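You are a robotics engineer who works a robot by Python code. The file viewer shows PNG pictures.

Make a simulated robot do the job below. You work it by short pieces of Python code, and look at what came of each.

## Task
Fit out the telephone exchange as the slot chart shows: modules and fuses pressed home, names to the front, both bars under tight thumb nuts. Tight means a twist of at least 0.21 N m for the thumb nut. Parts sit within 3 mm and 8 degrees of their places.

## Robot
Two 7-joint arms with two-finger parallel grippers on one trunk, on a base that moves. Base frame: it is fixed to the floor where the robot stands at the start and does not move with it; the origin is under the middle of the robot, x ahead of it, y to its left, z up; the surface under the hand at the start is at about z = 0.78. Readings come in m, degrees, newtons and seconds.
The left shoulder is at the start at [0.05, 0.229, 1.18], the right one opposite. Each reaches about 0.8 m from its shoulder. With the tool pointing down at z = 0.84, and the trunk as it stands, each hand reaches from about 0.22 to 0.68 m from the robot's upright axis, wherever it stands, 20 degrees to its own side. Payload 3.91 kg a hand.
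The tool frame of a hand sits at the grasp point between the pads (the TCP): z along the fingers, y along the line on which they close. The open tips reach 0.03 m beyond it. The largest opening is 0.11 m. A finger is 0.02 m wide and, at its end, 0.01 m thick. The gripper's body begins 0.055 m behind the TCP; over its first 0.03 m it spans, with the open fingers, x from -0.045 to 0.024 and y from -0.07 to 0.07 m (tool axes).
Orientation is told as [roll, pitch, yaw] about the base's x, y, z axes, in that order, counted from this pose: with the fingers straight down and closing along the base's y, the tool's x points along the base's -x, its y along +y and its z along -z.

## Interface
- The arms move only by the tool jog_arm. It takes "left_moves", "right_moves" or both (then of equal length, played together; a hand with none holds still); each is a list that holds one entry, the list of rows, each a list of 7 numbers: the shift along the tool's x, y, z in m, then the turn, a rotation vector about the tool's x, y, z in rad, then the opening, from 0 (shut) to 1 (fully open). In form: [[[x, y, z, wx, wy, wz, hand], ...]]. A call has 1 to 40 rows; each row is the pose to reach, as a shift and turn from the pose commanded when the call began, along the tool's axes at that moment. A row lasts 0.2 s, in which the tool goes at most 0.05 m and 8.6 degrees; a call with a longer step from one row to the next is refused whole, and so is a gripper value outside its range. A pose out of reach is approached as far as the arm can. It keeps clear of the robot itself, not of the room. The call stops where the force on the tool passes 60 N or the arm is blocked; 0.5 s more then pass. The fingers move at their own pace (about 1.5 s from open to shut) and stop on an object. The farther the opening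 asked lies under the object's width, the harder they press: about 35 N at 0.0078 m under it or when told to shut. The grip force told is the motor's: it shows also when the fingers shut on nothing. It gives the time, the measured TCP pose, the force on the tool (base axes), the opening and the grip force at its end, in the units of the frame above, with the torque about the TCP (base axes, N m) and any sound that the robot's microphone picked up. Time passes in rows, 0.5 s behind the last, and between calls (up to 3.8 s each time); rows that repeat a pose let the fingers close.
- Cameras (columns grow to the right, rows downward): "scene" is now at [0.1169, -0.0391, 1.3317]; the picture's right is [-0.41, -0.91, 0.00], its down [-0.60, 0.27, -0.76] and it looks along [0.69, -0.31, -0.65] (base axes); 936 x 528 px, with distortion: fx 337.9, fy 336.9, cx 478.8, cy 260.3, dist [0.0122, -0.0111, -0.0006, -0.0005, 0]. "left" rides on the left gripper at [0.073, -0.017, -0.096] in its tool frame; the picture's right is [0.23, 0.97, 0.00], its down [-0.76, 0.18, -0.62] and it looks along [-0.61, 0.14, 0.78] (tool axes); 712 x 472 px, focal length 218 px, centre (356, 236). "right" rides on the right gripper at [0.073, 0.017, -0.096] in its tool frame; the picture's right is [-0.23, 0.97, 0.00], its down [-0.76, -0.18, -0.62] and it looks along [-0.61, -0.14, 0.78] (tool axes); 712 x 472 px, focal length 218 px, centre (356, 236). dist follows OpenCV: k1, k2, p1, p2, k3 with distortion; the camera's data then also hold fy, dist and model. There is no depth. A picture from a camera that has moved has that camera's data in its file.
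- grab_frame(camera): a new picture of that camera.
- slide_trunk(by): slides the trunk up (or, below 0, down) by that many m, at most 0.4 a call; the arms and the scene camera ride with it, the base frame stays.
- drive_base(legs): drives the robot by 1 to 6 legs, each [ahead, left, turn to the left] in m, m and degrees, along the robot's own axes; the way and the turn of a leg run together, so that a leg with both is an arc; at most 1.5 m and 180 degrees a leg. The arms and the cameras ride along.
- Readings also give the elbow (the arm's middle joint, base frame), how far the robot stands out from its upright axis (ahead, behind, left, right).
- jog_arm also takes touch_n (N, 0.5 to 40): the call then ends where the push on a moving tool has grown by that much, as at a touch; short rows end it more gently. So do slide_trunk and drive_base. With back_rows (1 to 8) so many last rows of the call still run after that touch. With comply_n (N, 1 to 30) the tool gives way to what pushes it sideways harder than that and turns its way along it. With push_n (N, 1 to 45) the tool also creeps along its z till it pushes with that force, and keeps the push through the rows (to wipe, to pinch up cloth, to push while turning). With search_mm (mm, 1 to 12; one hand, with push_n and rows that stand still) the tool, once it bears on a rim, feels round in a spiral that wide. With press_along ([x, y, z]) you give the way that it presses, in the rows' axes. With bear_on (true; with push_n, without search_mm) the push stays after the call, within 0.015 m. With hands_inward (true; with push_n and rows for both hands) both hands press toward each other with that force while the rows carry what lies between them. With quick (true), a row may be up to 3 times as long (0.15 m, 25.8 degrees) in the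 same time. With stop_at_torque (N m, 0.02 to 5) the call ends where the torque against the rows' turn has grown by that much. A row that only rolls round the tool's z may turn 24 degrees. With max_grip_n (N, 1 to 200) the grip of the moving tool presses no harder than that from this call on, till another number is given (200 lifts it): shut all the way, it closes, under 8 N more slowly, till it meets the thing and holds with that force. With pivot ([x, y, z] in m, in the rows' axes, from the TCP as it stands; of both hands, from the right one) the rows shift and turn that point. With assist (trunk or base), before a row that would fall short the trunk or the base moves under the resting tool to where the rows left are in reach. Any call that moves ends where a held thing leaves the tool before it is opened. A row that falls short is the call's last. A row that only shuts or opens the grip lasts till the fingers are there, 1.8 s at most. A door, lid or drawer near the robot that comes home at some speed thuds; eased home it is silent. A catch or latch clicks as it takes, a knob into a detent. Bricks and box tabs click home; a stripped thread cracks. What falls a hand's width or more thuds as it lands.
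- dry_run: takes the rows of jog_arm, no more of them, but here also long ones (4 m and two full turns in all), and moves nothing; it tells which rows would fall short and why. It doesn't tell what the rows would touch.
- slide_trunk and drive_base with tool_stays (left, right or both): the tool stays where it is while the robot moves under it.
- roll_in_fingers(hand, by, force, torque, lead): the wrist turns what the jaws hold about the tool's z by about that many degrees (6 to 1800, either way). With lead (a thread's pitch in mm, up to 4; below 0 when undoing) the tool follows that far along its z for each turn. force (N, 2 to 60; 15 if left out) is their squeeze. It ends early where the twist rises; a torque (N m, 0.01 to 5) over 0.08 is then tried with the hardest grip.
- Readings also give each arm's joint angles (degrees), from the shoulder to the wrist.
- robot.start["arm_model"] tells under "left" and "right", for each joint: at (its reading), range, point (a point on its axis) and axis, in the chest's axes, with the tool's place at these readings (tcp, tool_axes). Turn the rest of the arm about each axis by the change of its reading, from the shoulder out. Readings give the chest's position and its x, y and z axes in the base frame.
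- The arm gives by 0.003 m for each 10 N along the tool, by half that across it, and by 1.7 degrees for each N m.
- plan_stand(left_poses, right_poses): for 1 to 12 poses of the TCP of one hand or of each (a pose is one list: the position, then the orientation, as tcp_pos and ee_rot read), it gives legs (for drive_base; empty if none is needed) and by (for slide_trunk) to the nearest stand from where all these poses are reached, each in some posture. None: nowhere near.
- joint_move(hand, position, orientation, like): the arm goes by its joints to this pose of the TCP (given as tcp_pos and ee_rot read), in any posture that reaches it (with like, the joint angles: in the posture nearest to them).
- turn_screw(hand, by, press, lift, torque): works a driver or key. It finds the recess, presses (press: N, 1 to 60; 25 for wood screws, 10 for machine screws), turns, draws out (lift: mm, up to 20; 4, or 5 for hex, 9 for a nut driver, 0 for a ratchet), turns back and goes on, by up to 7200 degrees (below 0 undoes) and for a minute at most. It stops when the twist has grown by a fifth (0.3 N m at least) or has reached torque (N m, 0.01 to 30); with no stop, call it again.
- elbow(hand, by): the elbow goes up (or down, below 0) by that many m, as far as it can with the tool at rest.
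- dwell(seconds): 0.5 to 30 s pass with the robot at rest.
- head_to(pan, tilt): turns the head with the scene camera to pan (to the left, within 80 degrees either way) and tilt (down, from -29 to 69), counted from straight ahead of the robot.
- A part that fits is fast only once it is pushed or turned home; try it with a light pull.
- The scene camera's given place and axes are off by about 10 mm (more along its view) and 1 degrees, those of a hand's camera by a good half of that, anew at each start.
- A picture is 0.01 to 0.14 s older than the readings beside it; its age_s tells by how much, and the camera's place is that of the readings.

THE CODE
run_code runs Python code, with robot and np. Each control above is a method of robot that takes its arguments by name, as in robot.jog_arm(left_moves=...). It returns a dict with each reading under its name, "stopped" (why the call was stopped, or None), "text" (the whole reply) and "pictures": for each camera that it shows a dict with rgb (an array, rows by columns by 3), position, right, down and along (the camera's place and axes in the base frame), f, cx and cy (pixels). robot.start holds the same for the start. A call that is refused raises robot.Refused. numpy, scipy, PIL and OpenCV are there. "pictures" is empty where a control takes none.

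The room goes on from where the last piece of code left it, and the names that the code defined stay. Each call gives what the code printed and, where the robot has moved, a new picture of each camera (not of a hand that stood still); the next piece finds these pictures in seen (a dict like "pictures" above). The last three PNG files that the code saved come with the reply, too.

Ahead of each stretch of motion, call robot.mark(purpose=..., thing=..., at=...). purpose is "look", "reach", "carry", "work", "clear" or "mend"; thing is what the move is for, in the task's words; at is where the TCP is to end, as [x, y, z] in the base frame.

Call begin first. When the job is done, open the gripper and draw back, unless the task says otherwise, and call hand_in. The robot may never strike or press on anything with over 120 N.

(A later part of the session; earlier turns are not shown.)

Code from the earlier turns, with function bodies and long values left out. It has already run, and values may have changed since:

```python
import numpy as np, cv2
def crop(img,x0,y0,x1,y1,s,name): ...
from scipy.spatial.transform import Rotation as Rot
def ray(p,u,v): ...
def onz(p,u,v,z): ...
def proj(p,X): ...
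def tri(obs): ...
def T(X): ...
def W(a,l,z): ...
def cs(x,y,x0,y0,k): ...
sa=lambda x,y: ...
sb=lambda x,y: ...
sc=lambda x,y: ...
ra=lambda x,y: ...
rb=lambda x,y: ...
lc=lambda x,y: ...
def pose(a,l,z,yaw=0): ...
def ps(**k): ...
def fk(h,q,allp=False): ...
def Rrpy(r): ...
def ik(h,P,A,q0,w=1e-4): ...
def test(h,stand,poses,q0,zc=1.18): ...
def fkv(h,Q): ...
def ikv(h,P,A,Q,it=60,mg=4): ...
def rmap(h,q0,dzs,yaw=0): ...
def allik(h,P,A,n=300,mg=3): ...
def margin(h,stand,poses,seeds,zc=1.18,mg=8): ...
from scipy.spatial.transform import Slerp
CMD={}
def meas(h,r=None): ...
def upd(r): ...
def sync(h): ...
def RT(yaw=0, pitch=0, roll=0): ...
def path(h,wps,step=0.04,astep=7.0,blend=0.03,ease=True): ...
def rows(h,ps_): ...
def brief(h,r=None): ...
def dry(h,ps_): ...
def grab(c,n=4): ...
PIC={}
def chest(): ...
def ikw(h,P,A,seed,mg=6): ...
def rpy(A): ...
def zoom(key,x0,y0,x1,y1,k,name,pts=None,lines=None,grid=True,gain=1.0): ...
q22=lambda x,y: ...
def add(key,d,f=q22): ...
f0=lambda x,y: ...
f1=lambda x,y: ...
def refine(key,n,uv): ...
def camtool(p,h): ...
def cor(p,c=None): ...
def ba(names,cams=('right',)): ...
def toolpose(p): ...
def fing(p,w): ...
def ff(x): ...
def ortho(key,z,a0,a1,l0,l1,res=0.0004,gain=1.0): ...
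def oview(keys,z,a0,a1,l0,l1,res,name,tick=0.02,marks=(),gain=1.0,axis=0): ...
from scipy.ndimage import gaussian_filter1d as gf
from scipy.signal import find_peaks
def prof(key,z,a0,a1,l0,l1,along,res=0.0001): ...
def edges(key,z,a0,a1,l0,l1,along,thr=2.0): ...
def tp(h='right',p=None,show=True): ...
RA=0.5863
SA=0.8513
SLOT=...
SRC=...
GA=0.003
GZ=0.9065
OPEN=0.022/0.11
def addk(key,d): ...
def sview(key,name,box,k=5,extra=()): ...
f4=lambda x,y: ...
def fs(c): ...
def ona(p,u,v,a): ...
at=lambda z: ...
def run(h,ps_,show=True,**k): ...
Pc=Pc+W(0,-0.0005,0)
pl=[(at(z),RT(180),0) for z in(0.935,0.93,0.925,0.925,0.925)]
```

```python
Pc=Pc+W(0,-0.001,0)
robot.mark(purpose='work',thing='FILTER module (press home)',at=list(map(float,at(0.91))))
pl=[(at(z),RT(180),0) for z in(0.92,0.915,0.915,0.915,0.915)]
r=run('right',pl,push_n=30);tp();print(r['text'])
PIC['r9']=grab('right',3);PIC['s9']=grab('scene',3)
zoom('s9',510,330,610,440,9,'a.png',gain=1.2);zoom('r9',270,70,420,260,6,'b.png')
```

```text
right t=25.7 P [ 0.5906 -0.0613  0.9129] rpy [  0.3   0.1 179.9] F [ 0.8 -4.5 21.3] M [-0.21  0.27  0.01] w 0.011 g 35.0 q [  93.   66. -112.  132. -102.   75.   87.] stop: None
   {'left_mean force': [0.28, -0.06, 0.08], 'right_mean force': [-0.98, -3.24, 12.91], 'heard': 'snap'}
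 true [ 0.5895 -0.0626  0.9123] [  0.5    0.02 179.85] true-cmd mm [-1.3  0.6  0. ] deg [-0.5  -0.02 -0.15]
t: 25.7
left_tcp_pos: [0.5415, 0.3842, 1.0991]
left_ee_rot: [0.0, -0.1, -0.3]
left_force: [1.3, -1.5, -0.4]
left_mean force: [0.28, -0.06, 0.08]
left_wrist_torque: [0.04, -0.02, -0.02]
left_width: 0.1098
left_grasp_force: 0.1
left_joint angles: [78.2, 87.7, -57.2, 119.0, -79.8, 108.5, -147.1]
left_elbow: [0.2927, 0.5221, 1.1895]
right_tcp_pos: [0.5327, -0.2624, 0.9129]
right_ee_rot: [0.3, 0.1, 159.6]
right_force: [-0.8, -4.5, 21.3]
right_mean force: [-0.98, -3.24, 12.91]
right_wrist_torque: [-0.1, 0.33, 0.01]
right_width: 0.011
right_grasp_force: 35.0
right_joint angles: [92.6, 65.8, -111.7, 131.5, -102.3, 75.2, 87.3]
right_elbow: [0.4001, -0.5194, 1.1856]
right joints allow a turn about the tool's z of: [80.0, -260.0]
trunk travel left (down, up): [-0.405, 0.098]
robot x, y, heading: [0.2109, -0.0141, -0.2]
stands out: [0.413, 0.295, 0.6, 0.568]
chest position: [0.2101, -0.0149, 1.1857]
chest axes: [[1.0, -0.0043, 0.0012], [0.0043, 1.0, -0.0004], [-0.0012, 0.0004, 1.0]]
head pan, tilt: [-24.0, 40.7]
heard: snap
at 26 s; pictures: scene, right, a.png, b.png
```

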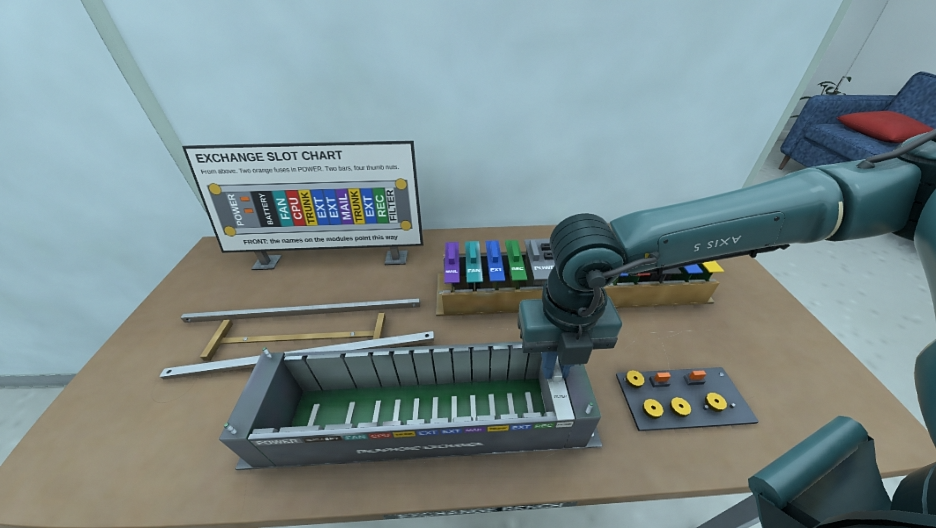

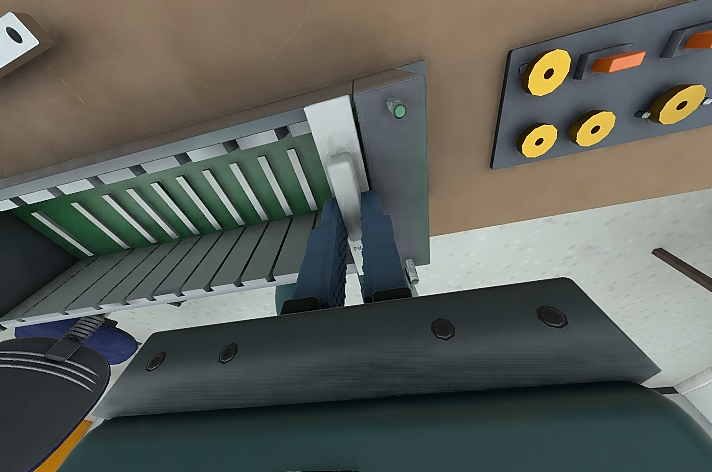

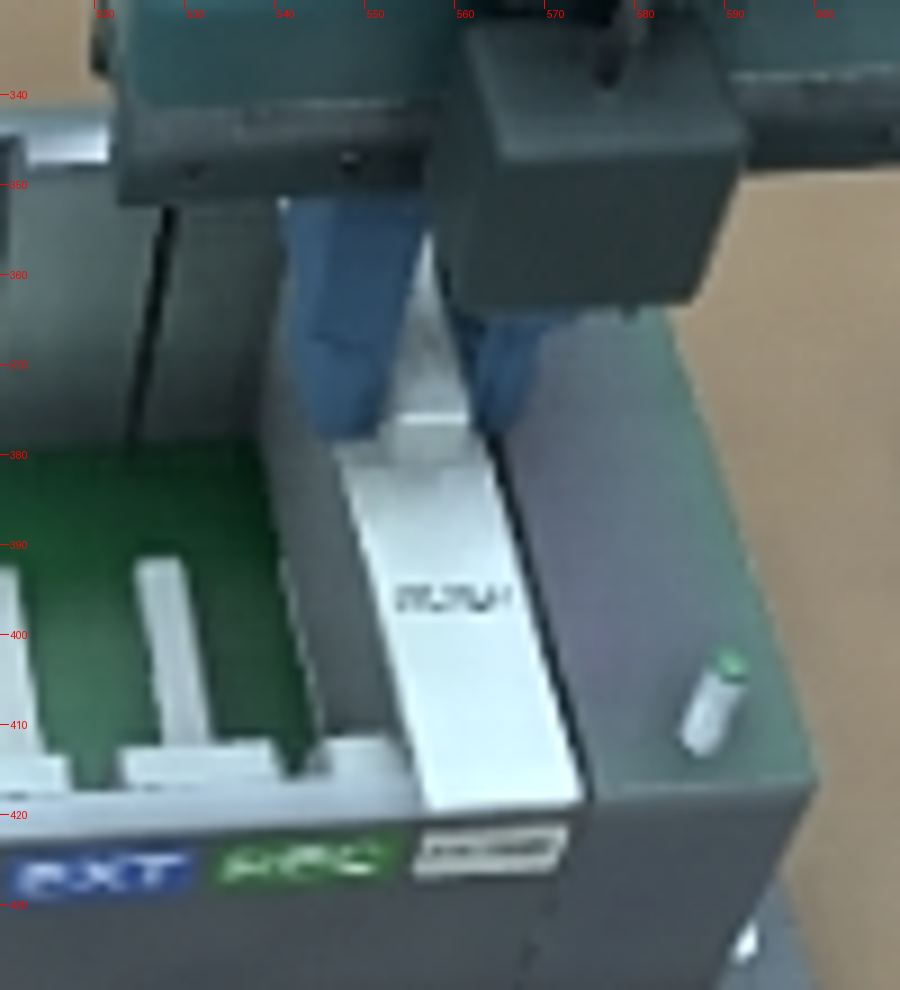

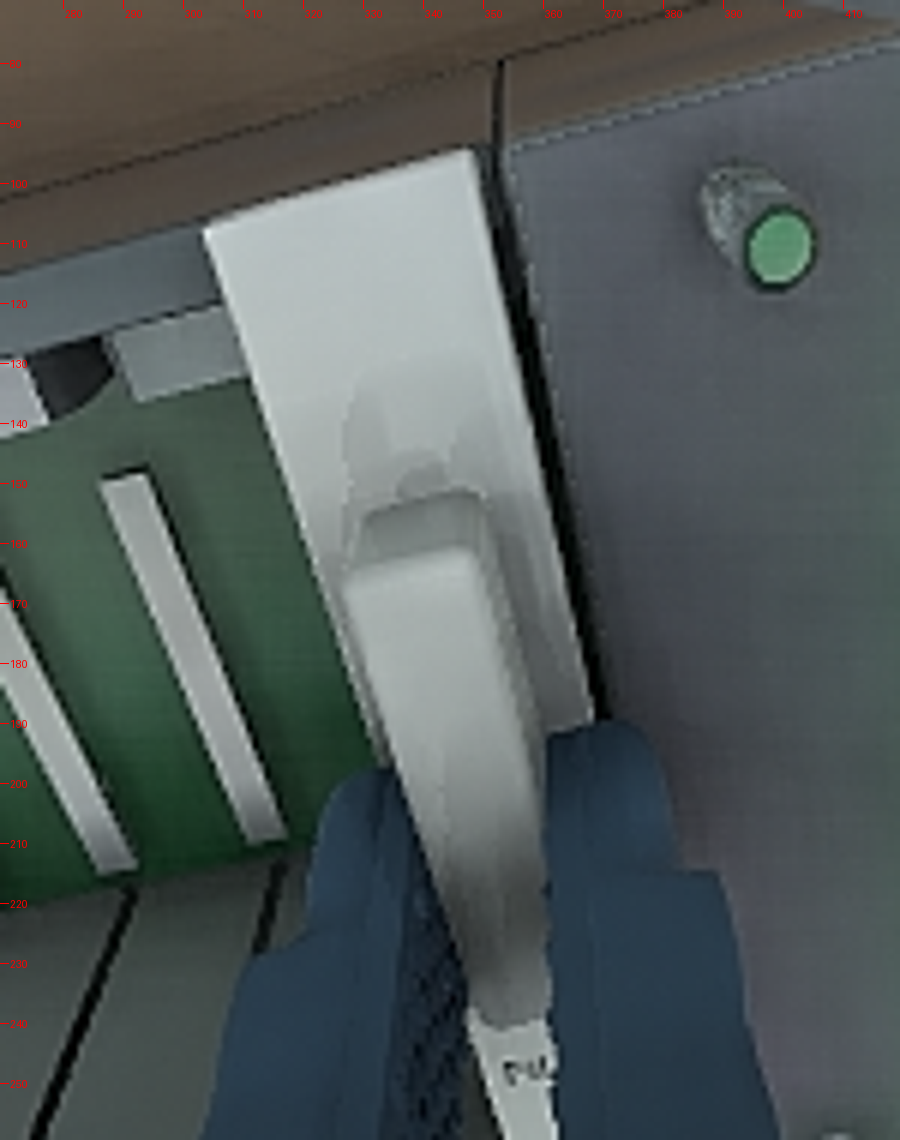

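```python
g=robot.grab_frame(camera='right');print(g['text'][:600]);tp()
pl=[(CMD['right'][0],RT(180),0)]*4
r=run('right',pl,push_n=30);tp()
```

```text
taken
 true [ 0.5895 -0.0626  0.9123] [  0.5    0.02 179.85] true-cmd mm [-1.3  0.6  0. ] deg [-0.5  -0.02 -0.15]
right t=26.7 P [ 0.5905 -0.0612  0.9128] rpy [  0.3   0.4 179.9] F [-0.4 -6.8 29.7] M [-0.25  0.18 -0.01] w 0.0109 g 35.2 q [  92.   66. -112.  132. -103.   75.   88.] stop: None
   {'left_mean force': [-0.04, -0.02, 0.4], 'right_mean force': [-2.96, -6.12, 27.6]}
 true [ 0.5898 -0.0625  0.9127] [  0.38   0.34 179.87] true-cmd mm [-1.   0.7  0. ] deg [-0.38 -0.34 -0.13]
at 27 s; pictures: scene
```

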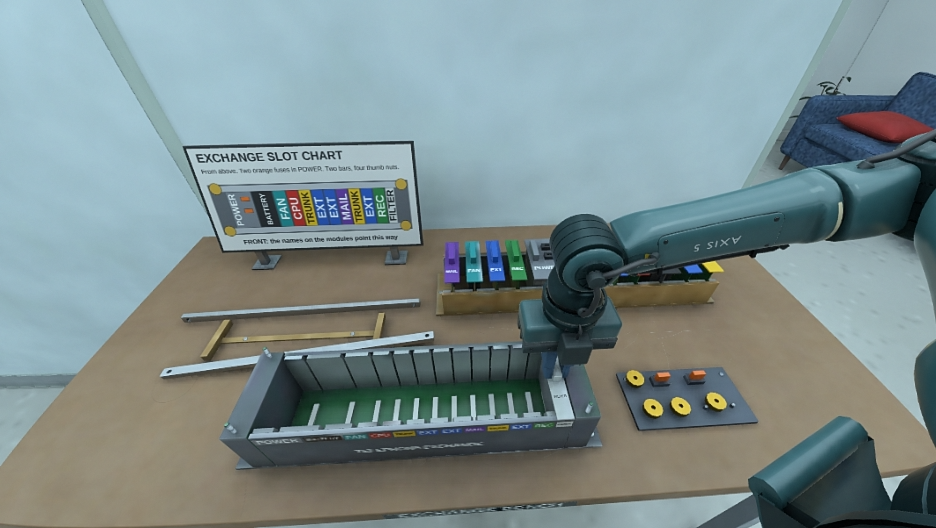

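```python
Pc=CMD['right'][0].copy()
robot.mark(purpose='clear',thing='FILTER module',at=list(map(float,Pc+[0,0,0.05])))
r=run('right',[(Pc,RT(180),OPEN)]);tp()
Ph=W(SA+GA,SRC['REC'],0.955)
robot.mark(purpose='reach',thing='REC module',at=list(map(float,W(SA+GA,SRC['REC'],GZ))))
pl=path('right',[(Pc+[0,0,0.065],RT(180),OPEN),(Ph+W(-0.03,0,0.02),RT(180),OPEN),(Ph,RT(180),OPEN)],blend=[0.03,0.02])
r=run('right',pl);tp()
PIC['r10']=grab('right',3);PIC['s10']=grab('scene',4)
zoom('s10',510,330,610,440,9,'a.png',gain=1.2)
```

```text
right t=28.1 P [ 0.5907 -0.0613  0.9133] rpy [  0.4   0.3 179.9] F [ 0.2  0.4 -1.2] M [0.02 0.01 0.02] w 0.0217 g 0.0 q [  92.   66. -112.  132. -103.   76.   88.] stop: None
   {'left_mean force': [0.07, -0.12, -0.1], 'right_mean force': [-0.95, -0.11, -0.56]}
 true [ 0.59   -0.0625  0.9131] [  0.4    0.37 179.9 ] true-cmd mm [-0.8  0.7  0.5] deg [-0.4  -0.37 -0.11]
right t=30.7 P [ 0.8549 -0.0452  0.9431] rpy [ -0.1  -0.2 180. ] F [-0.4  0.6  0.6] M [0.04 0.01 0.04] w 0.0217 g 0.1 q [  90.   41. -101.   64.  -85.   80.   43.] stop: None
 true [ 0.8531 -0.0456  0.9434] [ -0.09  -0.17 179.84] true-cmd mm [ -1.2  -0.5 -11.6] deg [ 0.09  0.17 -0.16]
at 31 s; pictures: scene, right, a.png
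```

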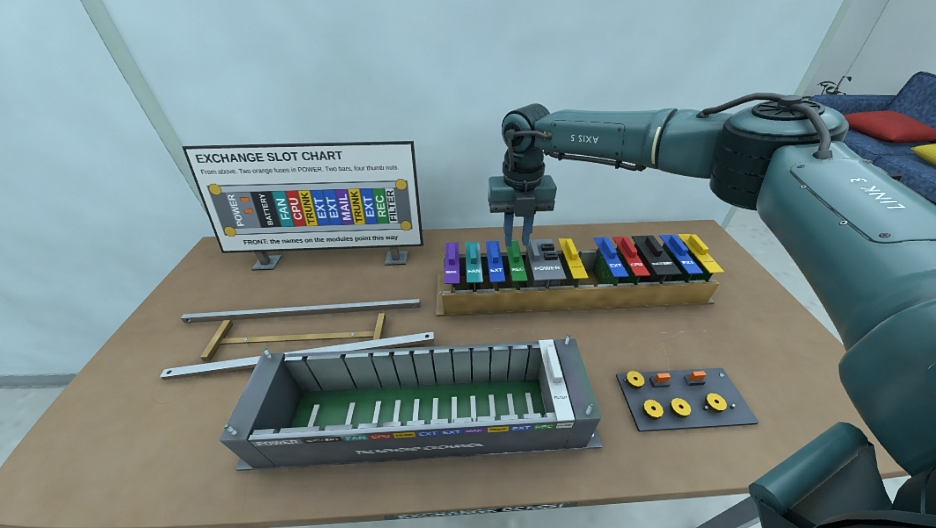

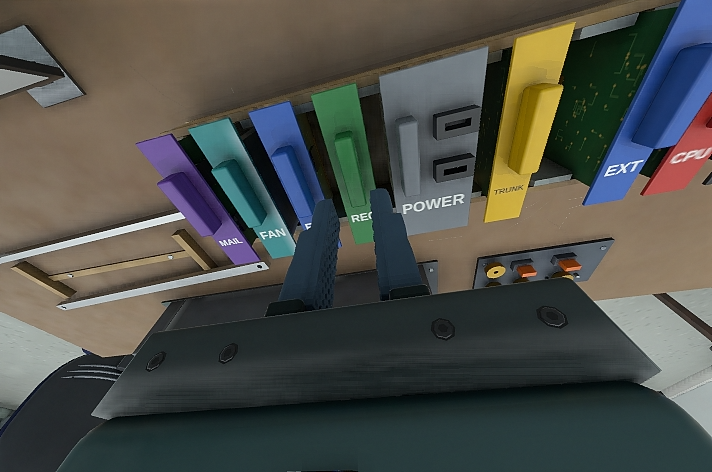

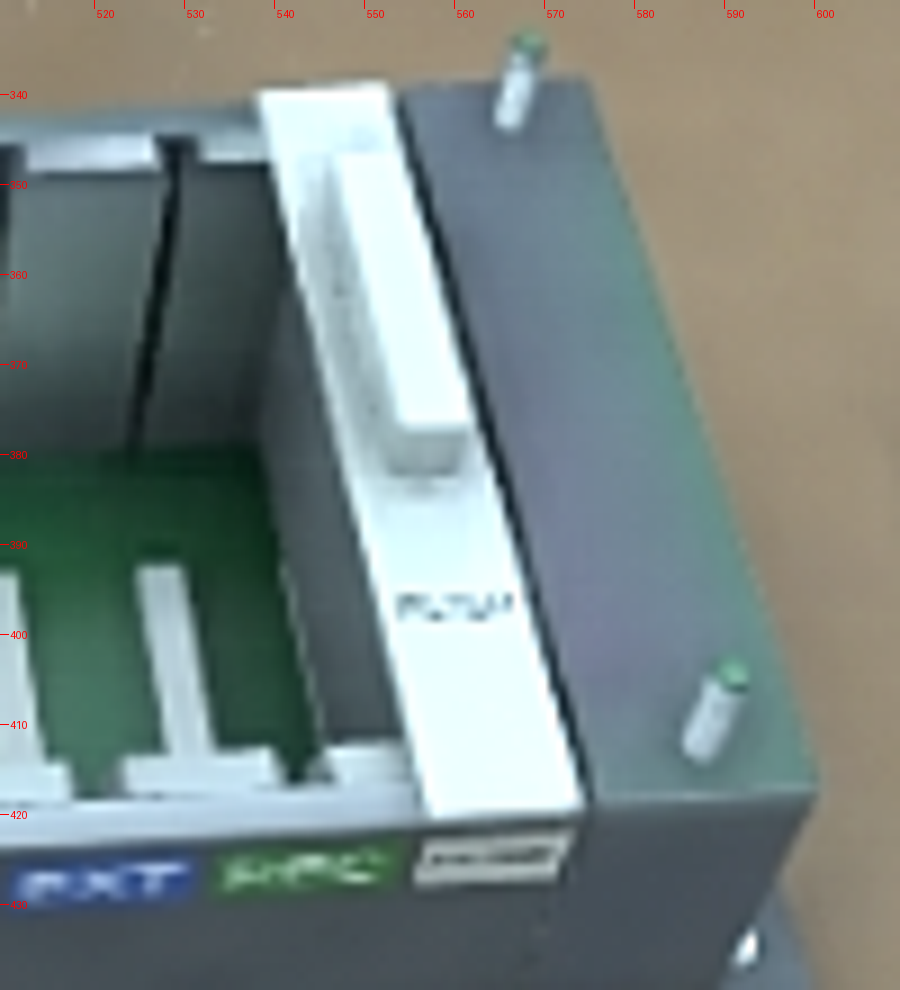

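```python
H='right';A180=RT(180)
CMD[H][0][2]=0.9434
HOFF={n:0.0 for n in SLOT};HOFF['POWER']=0.0178
ST={}
def gpos(n): return W(SA+GA-0.0003,SRC[n]+HOFF[n],GZ+0.0003)
def grasp(n):
    Pt_,At_=tp(show=False);Pg=gpos(n);e=Pg-Pt_
    assert np.abs(e).max()<0.007,e
    Pc=CMD[H][0]+0.8*e
    robot.mark(purpose='reach',thing=label(n),at=list(map(float,Pg)))
    r=run(H,[(Pc,A180,OPEN*0.8),(Pc,A180,0.0),(Pc,A180,0.0)]);Pt_,At_=tp()
    assert 0.009<r['right_width']<0.013
    ST[n]=dict(g=T(Pt_),A=At_)
def label(n): return n.rstrip('abc')+' module'
def carry(n,zc=1.05,zh=1.008):
    g=ST[n]['g'];Pc=CMD[H][0];ta=RA-0.0002+(g[0]-0.8510);tl=SLOT[n]+HOFF[n];ST[n]['t']=(ta,tl)
    Ph=W(ta+0.001,tl,zh);d=np.array([g[0]-ta,g[1]-tl]);d=d/np.linalg.norm(d)*0.012
    pl=path(H,[(W(g[0]+0.0005,g[1],zc+0.005),A180,0),(W(ta+d[0],tl+d[1]*0.5,zc),A180,0),(Ph,A180,0)],step=0.04,blend=[0.04,0.022])
    robot.mark(purpose='carry',thing=label(n),at=list(map(float,W(ta,tl,0.9125))))
    r=run(H,pl);assert not r['stopped'];Pt_,At_=tp();ST[n]['F0']=T(r['right_force'])
def check_held(n,p):
    Pt_,At_=tp(p=p,show=False);z=Pt_[2]-(ST[n]['g'][2]-0.8755);l_=T(Pt_)[1]-HOFF[n]
    b=edges(p,z,T(Pt_)[0]+0.045,T(Pt_)[0]+0.075,l_-0.004,l_+0.004,'a',4)
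    s=edges(p,z,T(Pt_)[0]+0.045,T(Pt_)[0]+0.053,l_-0.04,l_+0.04,'l',6)
    print(' plate back edge',b,'sides',s,'want 648.0,',SLOT[n]*1000)
n='REC'
Pt_,At_=tp(show=False);Pc=CMD[H][0]+gpos(n)-Pt_
robot.mark(purpose='reach',thing=label(n),at=list(map(float,gpos(n))))
run(H,path(H,[(Pc,A180,OPEN)],step=0.02));tp()
grasp(n);carry(n)
PIC['r11']=grab('right',2);check_held(n,PIC['r11'])
print(edges('r11',0.8762,0.637,0.641,-0.03,0.16,'l',4)[0],edges('r11',0.8762,0.62,0.66,0.03,0.045,'a',3)[0])
```

```text
right t=31.9 P [ 0.854  -0.0438  0.9063] rpy [ -0.1  -0.1 180. ] F [ 0.5  0.6 -0.4] M [ 0.02 -0.02  0.04] w 0.0217 g 0.1 q [  89.   40. -106.   62.  -83.   75.   42.] stop: None
 true [ 0.8533 -0.0444  0.9057] [  0.04  -0.14 179.85] true-cmd mm [-1.8  0.2 -1.1] deg [-0.04  0.14 -0.15]
right t=32.7 P [ 0.8551 -0.0434  0.907 ] rpy [ -0.1  -0.1 180. ] F [-0.3  0.1 -0.1] M [-0.02 -0.01 -0.02] w 0.0111 g 34.8 q [  89.   40. -106.   62.  -83.   75.   42.] stop: None
   {'left_mean force': [-0.47, -0.02, -0.54], 'right_mean force': [-0.21, 0.1, -0.2]}
 true [ 0.8541 -0.0436  0.9073] [  0.03  -0.08 179.79] true-cmd mm [-1.6  1.6 -0.4] deg [-0.03  0.08 -0.21]
right t=35.7 P [ 0.5896 -0.0362  1.0074] rpy [ -0.1  -0.1 180. ] F [-0.3 -0.3 -1.9] M [0. 0. 0.] w 0.0113 g 34.4 q [ 104.   63. -103.  133.  -85.   86.   90.] stop: None
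 true [ 0.5862 -0.0356  1.0065] [ -0.06  -0.09 179.9 ] true-cmd mm [-4.   0.6 -1.5] deg [ 0.06  0.09 -0.1 ]
 plate back edge (array([651.6, 648.3, 647. ]), array([ 4.4,  7.7, 11.9])) sides (array([  3. ,  -0.1,  -8.8, -11.8, -20.5, -49.5, -51.2, -54.4, -63.8, -65.2]), array([14.5, 21.3, 14. , 18. , 14. ,  7.4,  9.6,  9.4, 22.3,  9.5])) want 648.0, -36.2
[150.1 142.2 140.5 120.  112.   89.8  81.8  59.6  51.7  29.5  21.7  -0.5  -7.4] [646.9 640.7 635.2]
at 36 s; pictures: scene, right
```

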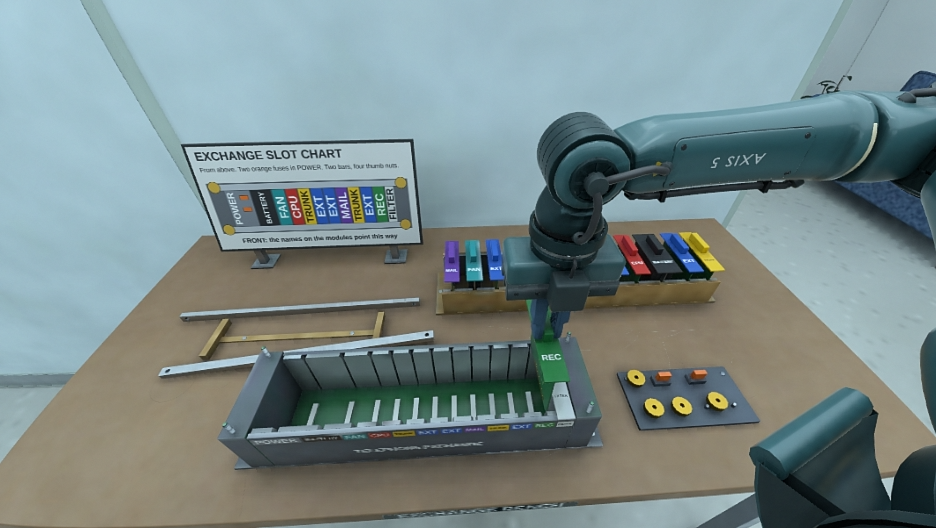

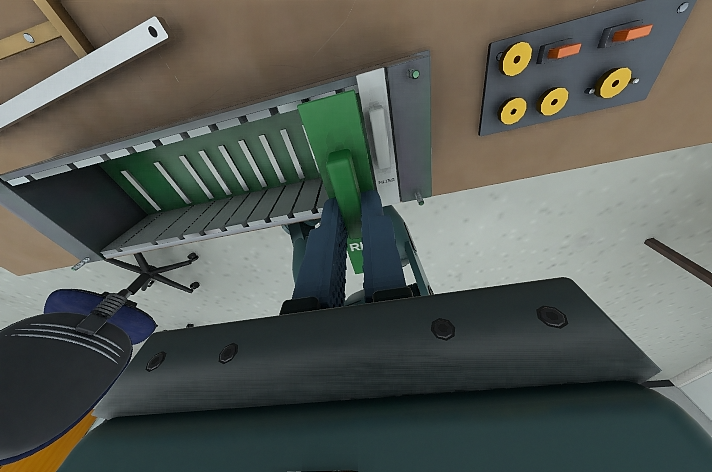

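```python
WID=dict(FILTER=22,FAN=30,BATTERY=48,POWER=60)
ORDER=list(SLOT)
GRV=dict(FILTER=-63.6,REC=-36.4,EXTc=-6.3,TRUNKb=23.8,MAIL=53.8,EXTb=83.9,EXTa=113.9,TRUNKa=143.9,CPU=173.9,FAN=204.9,BATTERY=245.9,POWER=301.9)
def step_edge(x,v,x0,inside,win=4.5):
    # first colour step when walking out of a uniform face
    x=x*1000;o=np.argsort(-inside*x);x=x[o];v=gf(v[o],2,axis=0)
    m=np.abs(x-x0)<win;g=np.linalg.norm(gf(v,3,axis=0,order=1),axis=1)*m
    pk,_=find_peaks(g,height=max(0.45*g.max(),1.0));return x[pk[0]],g[pk[0]]
def held(n,p):
    Pt_,At_=tp(p=p,show=False);t=T(Pt_);z=t[2]-0.0313;l_=t[1]-HOFF[n];w=WID.get(n,28)/2000
    x,v=prof(p,z,t[0]+0.045,t[0]+0.075,l_-0.006,l_+0.006,'a');b,gb=step_edge(x,v,t[0]*1000+59.5,-1)
    x,v=prof(p,z,t[0]+0.047,t[0]+0.054,l_-w-0.008,l_+w+0.008,'l');sl,g1=step_edge(x,v,(l_+w)*1000,-1,2.5);sr,g2=step_edge(x,v,(l_-w)*1000,1,2.5)
    return b,(sl+sr)/2,sl-sr,t
def rackshift(n,p):
    i=ORDER.index(n);ls=[GRV[k] for k in ORDER[i+1:]];l0=GRV[n]
    ls=[q for q in ls if q-l0>35][:2];dl=[];da=[]
    for q in ls:
        x,v=prof(p,0.8762,0.6375,0.6405,q/1000-0.010,q/1000+0.010,'l');g=gf(v.mean(1),4,order=1);x=x*1000
        k=80;sc=-g[:-k]+g[k:];j=np.argmax(sc);dl.append((x[j]+x[j+k])/2-q)
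        x,v=prof(p,0.8762,0.632,0.654,q/1000-0.022,q/1000-0.008,'a');g=np.linalg.norm(gf(v,4,axis=0,order=1),axis=1);x=x*1000
        sh=np.arange(-3.5,3.5,0.1);sc=[sum(np.sqrt(np.interp(e+s_,x[::-1],g[::-1])) for e in(647.9,641.8,636.2)) for s_ in sh];da.append(sh[np.argmax(sc)])
    return np.array(da),np.array(dl)
def aim(n,p):
    b,c,w,t=held(n,p);da,dl=rackshift(n,p)
    ea=648.0+da.mean()-b;el=GRV[n]+dl[0]-c
    print(' plate back %.1f centre %.1f width %.1f | in hand a %.1f l %.1f | rack shift a'%(b,c,w,b-t[0]*1000,c-t[1]*1000),np.round(da,1),'l',np.round(dl,1),'-> move a %.1f l %.1f'%(ea,el))
    return ea/1000,el/1000
aim('FILTER',PIC['r6']);ea,el=aim('REC',PIC['r11'])
def insert(n,ea,el):
    assert abs(ea)<0.005 and abs(el)<0.005
    Pc=CMD[H][0]+W(ea,el,0);dz=CMD[H][0][2]-tp(show=False)[0][2];at=lambda z:np.r_[Pc[:2],z+dz]
    r=run(H,[(at(z),A180,0) for z in(1.002,0.993,0.985,0.977)],touch_n=8);tp()
    assert not r['stopped']
    robot.mark(purpose='work',thing=label(n)+' (press home)',at=list(map(float,W(*ST[n]['t'],0.9125))))
    Pc=Pc+W(0,-0.0005,0)
    r=run(H,[(at(z),A180,0) for z in(0.966,0.952,0.939,0.928,0.921,0.918,0.918,0.918,0.918,0.918)],push_n=30);Pt_,_=tp()
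    ST[n].update(home=Pt_[2]-ST[n]['g'][2],heard=r.get('heard'),F=r['right_force'][2]);print(n,'rise over the stand %.1f mm'%(1000*ST[n]['home']),r.get('heard'))
    CMD[H][0][2]-=r['right_force'][2]*0.00039
insert('REC',ea,el)
```

```text
plate back 646.4 centre -63.9 width 22.2 | in hand a 59.1 l -0.0 | rack shift a [0.1 0. ] l [0.1 0.1] -> move a 1.7 l 0.4
 plate back 647.0 centre -35.6 width 27.9 | in hand a 60.8 l 0.1 | rack shift a [-1. -1.] l [1.8 1.9] -> move a 0.0 l 1.0
right t=37.3 P [ 0.5905 -0.0349  0.9769] rpy [  0.   -0.1 179.9] F [ 0.5 -0.9 -0.8] M [-0.08 -0.03  0.01] w 0.0113 g 34.7 q [ 102.   62. -107.  133.  -90.   82.   90.] stop: None
 true [ 0.5894 -0.0347  0.9775] [  0.11  -0.12 179.92] true-cmd mm [-0.8  0.5 -0.9] deg [-0.11  0.12 -0.08]
right t=39.5 P [ 0.5905 -0.036   0.9132] rpy [  0.3   0.2 179.7] F [ 0.1 -8.3 31.3] M [-0.27  0.16 -0.07] w 0.0113 g 35.0 q [  92.   60. -111.  130. -101.   75.   92.] stop: None
   {'left_mean force': [-0.31, -0.1, -0.15], 'right_mean force': [-1.8, -7.2, 22.6], 'heard': 'snap'}
 true [ 0.5894 -0.0362  0.9122] [  0.25   0.19 179.74] true-cmd mm [-0.8 -0.5  0. ] deg [-0.25 -0.18 -0.26]
REC rise over the stand 4.9 mm snap
at 40 s; pictures: scene, right
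```

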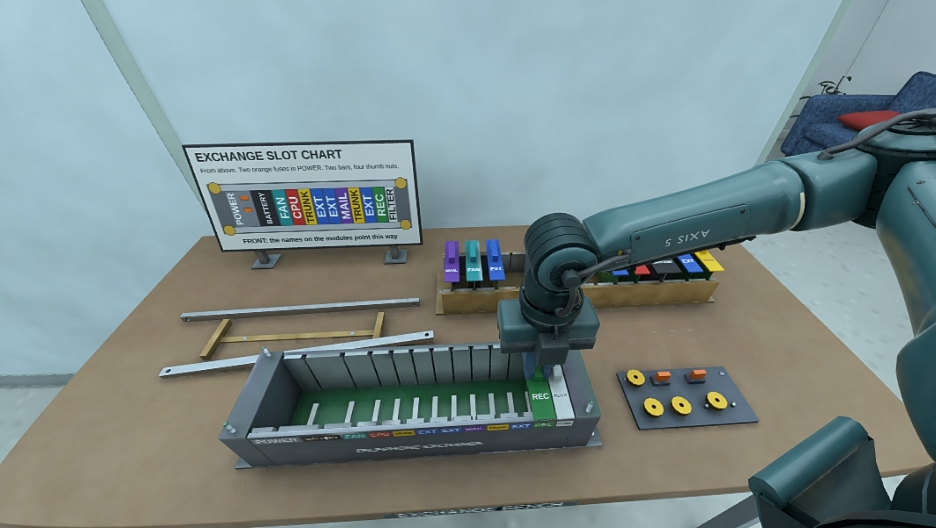

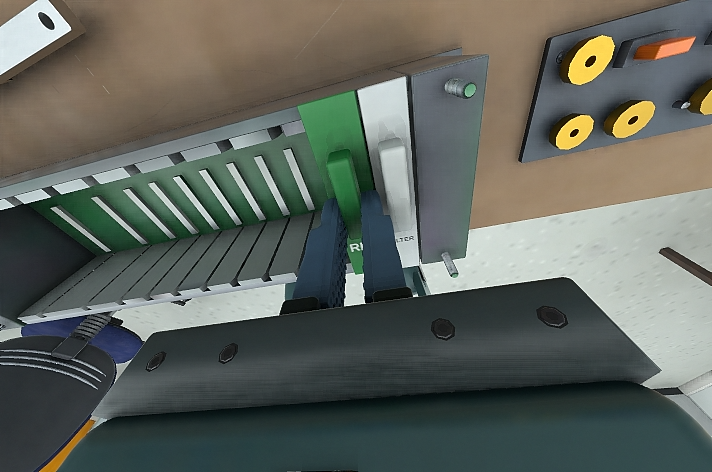

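```python
REL=0.0165/0.11
def release_and_reach(prev,n,zend=0.945):
    Pc=CMD[H][0].copy();t=T(Pc);Ph=gpos(n);Ph[2]=zend;Ph=Ph+W(0.0015,0,0)
    robot.mark(purpose='clear',thing=label(prev),at=list(map(float,W(t[0],t[1],0.97))))
    r=run(H,[(Pc,A180,REL)],show=False)
    robot.mark(purpose='reach',thing=label(n),at=list(map(float,gpos(n))))
    u=T(Ph)[:2]-t[:2];u=u/np.linalg.norm(u)*0.012
    pl=path(H,[(W(t[0],t[1],0.98),A180,REL),(W(T(Ph)[0]-u[0],T(Ph)[1]-u[1],0.975),A180,OPEN),(Ph,A180,OPEN)],blend=[0.03,0.02],step=0.045)
    r=run(H,pl);assert not r['stopped'];tp()
def srcaim(n,p):
    w=WID.get(n,28)/2000;l_=SRC[n];z=0.8755
    x,v=prof(p,z,0.90,0.925,l_-0.006,l_+0.006,'a');b,gb=step_edge(x,v,913,-1)
    x,v=prof(p,z,0.900,0.908,l_-w-0.008,l_+w+0.008,'l');sl,g1=step_edge(x,v,(l_+w)*1000,-1,4);sr,g2=step_edge(x,v,(l_-w)*1000,1,4)
    t=T(tp(p=p,show=False)[0]);ea=b/1000-0.0595-t[0];el=(sl+sr)/2000+HOFF[n]-t[1]
    print(' source plate back %.1f centre %.1f (%.1f) width %.1f -> move a %.1f l %.1f'%(b,(sl+sr)/2,l_*1000,sl-sr,ea*1000,el*1000))
    return ea,el,t[2]
srcaim('REC',PIC['r10']);srcaim('FILTER',PIC['r4'])
release_and_reach('REC','EXTc')
PIC['r12']=grab('right',2);srcaim('EXTc',PIC['r12'])
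```

```text
source plate back 913.2 centre -46.0 (-45.1) width 27.9 -> move a 0.6 l -0.5
 source plate back 913.4 centre -200.3 (-200.3) width 22.6 -> move a 0.5 l -2.7
   {'left_mean force': [0.18, 0.23, -0.06], 'right_mean force': [0.18, 0.43, -0.28]}
right t=44.3 P [ 0.8541 -0.3866  0.9468] rpy [ -0.2  -0.2 179.9] F [-0.7  0.6  0.2] M [ 0.02 -0.    0.  ] w 0.0219 g 0.1 q [  90.   65. -102.   42.  -81.   82.   -4.] stop: None
 true [ 0.8532 -0.3868  0.9473] [ -0.02  -0.21 179.9 ] true-cmd mm [-2.3 -1.3  2.3] deg [ 0.02  0.21 -0.1 ]
 source plate back 911.2 centre -385.4 (-385.5) width 28.0 -> move a -1.5 l 1.4
at 44 s; pictures: scene, right
```

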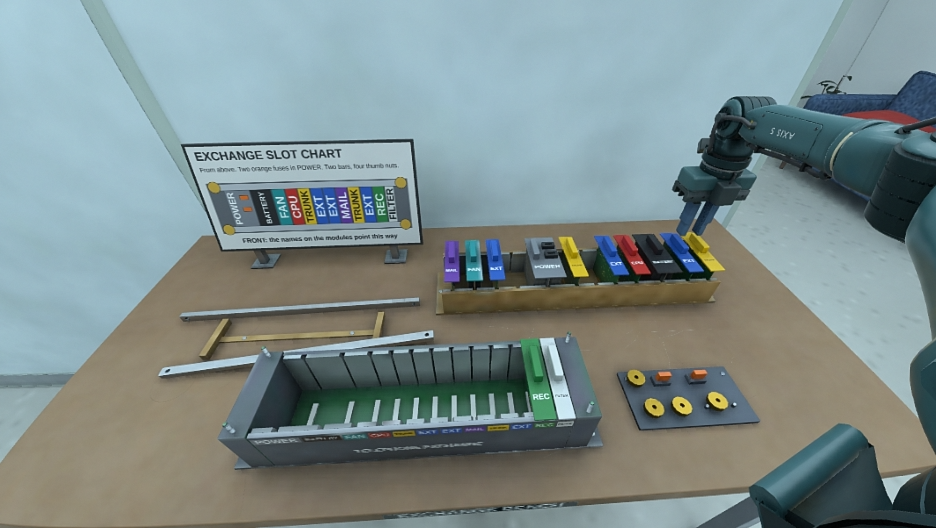

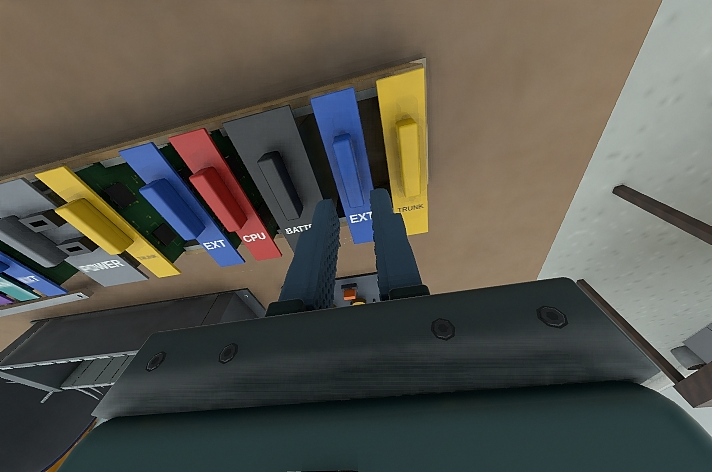

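```python
def grasp(n):
    p=grab(H,2);PIC['g'+n]=p;ea,el,z=srcaim(n,p);ez=0.9072-z
    assert max(abs(ea),abs(el),abs(ez))<0.006
    Pc=CMD[H][0]+W(0.7*ea,0.85*el,0.8*ez)
    robot.mark(purpose='reach',thing=label(n),at=list(map(float,gpos(n))))
    r=run(H,[(Pc,A180,OPEN*0.8),(Pc,A180,0.0),(Pc,A180,0.0)]);Pt_,At_=tp()
    assert 0.009<r['right_width']<0.013
    ST[n]=dict(g=T(Pt_),A=At_)
def carry(n,zc=1.05,zh=1.008):
    g=ST[n]['g'];Pc=T(CMD[H][0]);ta=0.5885;tl=GRV[n]/1000+HOFF[n];ST[n]['t']=(ta,tl)
    Ph=W(ta+0.0025,tl,zh);d=np.array([g[0]-ta,g[1]-tl]);d=d/np.linalg.norm(d)*0.012
    pl=path(H,[(W(Pc[0],Pc[1],zc+0.005),A180,0),(W(ta+d[0],tl+d[1]*0.5,zc),A180,0),(Ph,A180,0)],step=0.042,blend=[0.04,0.022])
    robot.mark(purpose='carry',thing=label(n),at=list(map(float,W(ta,tl,0.9125))))
    r=run(H,pl);assert not r['stopped'];Pt_,At_=tp();ST[n]['F0']=T(r['right_force'])
    p=grab(H,2);PIC['h'+n]=p;return aim(n,p)
n='EXTc'
Pc=CMD[H][0]+W(-0.0005,0.001,0.9075-0.9473)
run(H,path(H,[(Pc,A180,OPEN)],step=0.025))
grasp(n);e=carry(n)
```

```text
right t=45.4 P [ 0.8559 -0.3857  0.907 ] rpy [ -0.1  -0.2 179.9] F [-1.1  0.2 -0.5] M [ 0.01 -0.01 -0.01] w 0.0219 g 0.1 q [  84.   63. -104.   38.  -76.   76.   -6.] stop: None
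 source plate back 912.2 centre -384.4 (-385.5) width 28.3 -> move a -2.5 l -0.6
right t=46.2 P [ 0.854  -0.3834  0.9064] rpy [  0.1  -0.2 179.9] F [ 0.6 -0.4  0.7] M [-0.05 -0.03 -0.02] w 0.0112 g 35.1 q [  84.   64. -104.   39.  -77.   76.   -5.] stop: None
   {'left_mean force': [0.09, 0.28, 0.0], 'right_mean force': [0.33, -0.79, 1.1]}
 true [ 0.8527 -0.3853  0.9073] [  0.09  -0.25 179.78] true-cmd mm [-0.5 -0.3  2.8] deg [-0.09  0.25 -0.22]
right t=50.1 P [ 0.5907 -0.0022  1.0082] rpy [ -0.1  -0.1 180. ] F [-0.2 -0.2 -1.6] M [ 0.   -0.01  0.03] w 0.0112 g 35.0 q [ 107.   55. -105.  130.  -83.   83.   93.] stop: None
 true [ 0.5898 -0.0031  1.0087] [  0.     0.02 179.97] true-cmd mm [-1.2  3.2  0.7] deg [-0.   -0.02 -0.03]
 plate back 648.2 centre -2.9 width 27.9 | in hand a 58.4 l 0.2 | rack shift a [2.1 2. ] l [1.4 1.6] -> move a 1.8 l -2.0
at 50 s; pictures: scene, right
```

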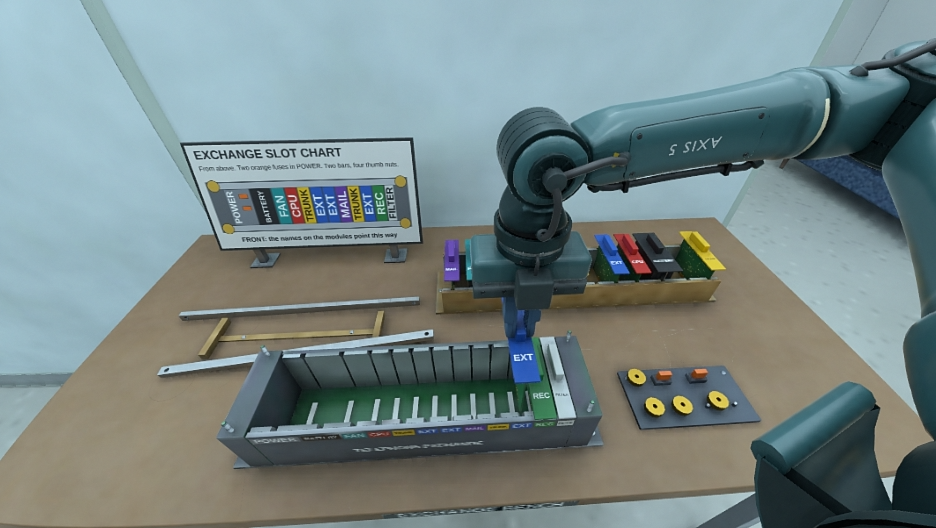

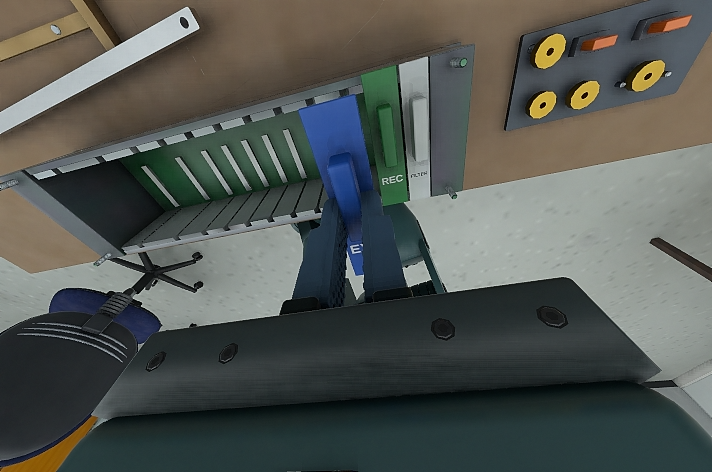

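```python
insert('EXTc',*e)
```

```text
right t=51.8 P [ 0.5928 -0.007   0.9777] rpy [ -0.5  -0.1 179.8] F [-0.8  1.5 -0.2] M [ 0.24  0.01 -0.09] w 0.0112 g 34.7 q [ 103.   56. -107.  130.  -88.   80.   93.] stop: None
 true [ 0.5915 -0.0075  0.979 ] [ -0.31  -0.   179.78] true-cmd mm [-1.3  0.7  2.7] deg [ 0.31  0.   -0.22]
right t=54.0 P [ 0.5922 -0.0052  0.912 ] rpy [ -0.3   0.2 179.8] F [-1.3  0.1 29.4] M [-0.12  0.2  -0.11] w 0.0112 g 34.7 q [  94.   54. -111.  128. -100.   74.   95.] stop: None
   {'left_mean force': [0.21, 0.0, 0.15], 'right_mean force': [0.45, 1.82, 21.05], 'heard': 'snap'}
 true [ 0.5904 -0.0063  0.913 ] [ -0.25   0.2  179.93] true-cmd mm [-2.4  2.4  0. ] deg [ 0.25 -0.2  -0.07]
EXTc rise over the stand 5.7 mm snap
at 54 s; pictures: scene, right
```

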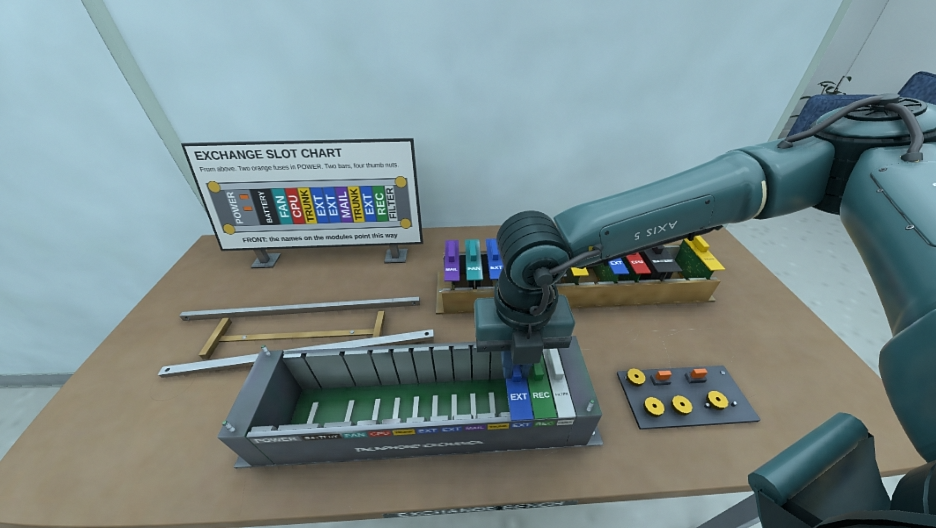

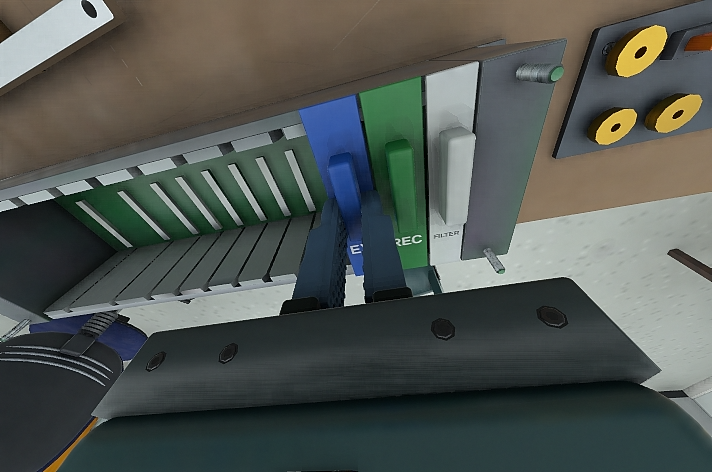

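```python
def release_and_reach(prev,n,zend=0.911):
    Pc=CMD[H][0].copy();t=T(Pc);Ph=gpos(n);Ph[2]=zend;Ph=Ph+W(0.001,0,0)
    robot.mark(purpose='clear',thing=label(prev),at=list(map(float,W(t[0],t[1],0.97))))
    r=run(H,[(Pc,A180,REL)],show=False)
    robot.mark(purpose='reach',thing=label(n),at=list(map(float,gpos(n))))
    u=T(Ph)[:2]-t[:2];u=u/np.linalg.norm(u)*0.004
    pl=path(H,[(W(t[0],t[1],0.98),A180,REL),(W(T(Ph)[0]-u[0],T(Ph)[1]-u[1],0.975),A180,OPEN),(Ph+[0,0,0.02],A180,OPEN),(Ph,A180,OPEN)],blend=[0.03,0.022,0.005],step=0.042)
    pl=pl[:-1]+[((pl[-2][0]+2*pl[-1][0])/3,A180,OPEN),pl[-1]]
    d=robot.dry_run(right_moves=[rows(H,pl)]);assert 'every row' in d['text'],d['text']
    r=run(H,pl);assert not r['stopped'];tp()
release_and_reach('EXTc','TRUNKb');grasp('TRUNKb');e=carry('TRUNKb')
```

```text
{'left_mean force': [0.09, -0.23, -0.25], 'right_mean force': [-0.55, 0.52, 0.12]}
right t=58.9 P [ 0.8535 -0.4266  0.9102] rpy [ -0.1   0.1 180. ] F [-0.1  0.2 -0.3] M [-0.02 -0.02 -0.01] w 0.0212 g 0.1 q [  82.   60. -102.   24.  -75.   79.  -16.] stop: None
 true [ 0.853  -0.4261  0.9094] [ -0.09   0.07 179.93] true-cmd mm [-2.   1.4 -1.6] deg [ 0.09 -0.07 -0.07]
 source plate back 911.8 centre -427.7 (-427.5) width 28.0 -> move a -0.7 l -1.6
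right t=59.8 P [ 0.8542 -0.4271  0.9094] rpy [ -0.4   0.1 180. ] F [0.7 0.1 2.7] M [ 0.04 -0.03  0.02] w 0.0113 g 35.0 q [  82.   60. -101.   24.  -74.   79.  -17.] stop: None
   {'left_mean force': [0.03, -0.29, 0.16], 'right_mean force': [0.6, 0.17, 1.94]}
 true [ 0.851  -0.4271  0.9088] [ -0.21   0.06 179.91] true-cmd mm [-3.6  1.7 -0.4] deg [ 0.21 -0.06 -0.09]
right t=64.1 P [0.5889 0.0247 1.0051] rpy [ -0.1   0.1 179.8] F [-0.7  0.5 -1.6] M [ 0.02  0.02 -0.02] w 0.0113 g 35.2 q [ 108.   48. -107.  127.  -82.   80.   96.] stop: None
 true [0.5878 0.0252 1.0059] [ -0.03   0.07 179.8 ] true-cmd mm [-3.2  1.4 -2.1] deg [ 0.03 -0.07 -0.2 ]
 plate back 647.2 centre 25.3 width 28.4 | in hand a 59.4 l 0.1 | rack shift a [0.7 0.8] l [1.2 1.1] -> move a 1.6 l -0.3
at 64 s; pictures: scene, right
```

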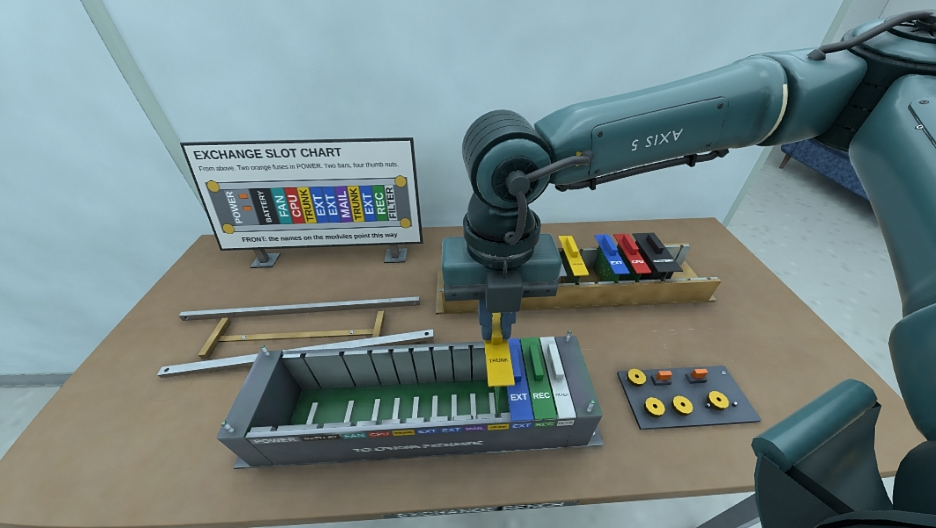

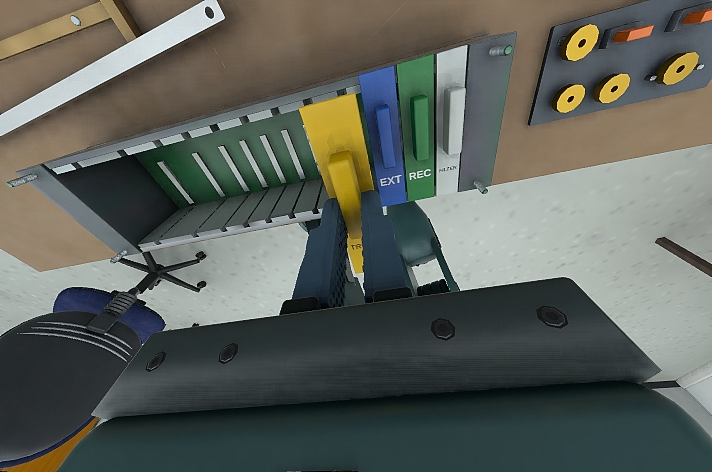

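```python
insert('TRUNKb',*e)
def ok(n): return ST[n]['heard']=='snap' and 0.002<ST[n]['home']<0.008
assert ok('TRUNKb')
CMD[H][0]=CMD[H][0]+W(-0.0015,0,0)   # book-keeping bias seen at every stop
release_and_reach('TRUNKb','MAIL');grasp('MAIL');e=carry('MAIL')
```

```text
right t=65.7 P [0.5927 0.0246 0.9766] rpy [ -0.1   0.1 179.9] F [-0.9 -0.  -1.5] M [ 0.01 -0.04 -0.01] w 0.0113 g 34.8 q [ 104.   48. -109.  127.  -87.   78.   97.] stop: None
 true [0.5916 0.0234 0.978 ] [ -0.1    0.09 179.9 ] true-cmd mm [-1.  -0.1 -1.1] deg [ 0.1  -0.09 -0.1 ]
right t=67.9 P [0.5919 0.0241 0.915 ] rpy [ -0.2   0.1 179.8] F [-1.2 -2.8 28.4] M [-0.12  0.23 -0.08] w 0.0113 g 34.8 q [  96.   47. -113.  124.  -97.   72.   98.] stop: None
   {'left_mean force': [-0.37, -0.06, 0.02], 'right_mean force': [-1.85, -2.84, 23.51], 'heard': 'snap'}
 true [0.5905 0.0243 0.9153] [ -0.18   0.2  179.79] true-cmd mm [-2.1  1.3  0. ] deg [ 0.18 -0.2  -0.21]
TRUNKb rise over the stand 6.5 mm snap
   {'left_mean force': [0.24, -0.02, 0.36], 'right_mean force': [0.1, 0.62, 0.0]}
right t=72.1 P [0.8569 0.0837 0.9102] rpy [ -0.2   0.1 179.8] F [ 0.1  0.5 -0.4] M [-0.01  0.03  0.  ] w 0.0212 g 0.1 q [  88.   19. -106.   45.  -80.   77.   46.] stop: None
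 true [0.8564 0.0823 0.9117] [ -0.21   0.22 179.76] true-cmd mm [ 1.4 -0.9  0.7] deg [ 0.21 -0.22 -0.24]
 source plate back 914.3 centre 82.3 (83.2) width 28.4 -> move a -1.6 l 0.0
right t=73.0 P [0.855  0.0836 0.907 ] rpy [ -0.2   0.2 179.9] F [ 0.1 -0.6  2.8] M [-0.03  0.03  0.  ] w 0.0113 g 35.2 q [  88.   19. -106.   46.  -80.   76.   46.] stop: None
   {'left_mean force': [-0.17, -0.04, -0.41], 'right_mean force': [0.62, -0.44, 2.33]}
 true [0.8553 0.0828 0.9071] [ -0.19   0.26 179.85] true-cmd mm [ 1.4 -0.5 -0.3] deg [ 0.19 -0.26 -0.15]
right t=75.8 P [0.5907 0.0548 1.0082] rpy [ -0.2  -0.  179.7] F [ 0.1  0.4 -1.4] M [ 0.02  0.02 -0.03] w 0.0113 g 35.0 q [ 106.   43. -104.  123.  -82.   81.   98.] stop: None
 true [0.5887 0.053  1.0078] [ -0.15  -0.05 179.9 ] true-cmd mm [-2.3 -0.8 -0.2] deg [ 0.15  0.05 -0.1 ]
 plate back 648.5 centre 53.1 width 27.8 | in hand a 59.8 l 0.1 | rack shift a [0.3 0.2] l [1.3 1.4] -> move a -0.3 l 2.0
at 76 s; pictures: scene, right
```

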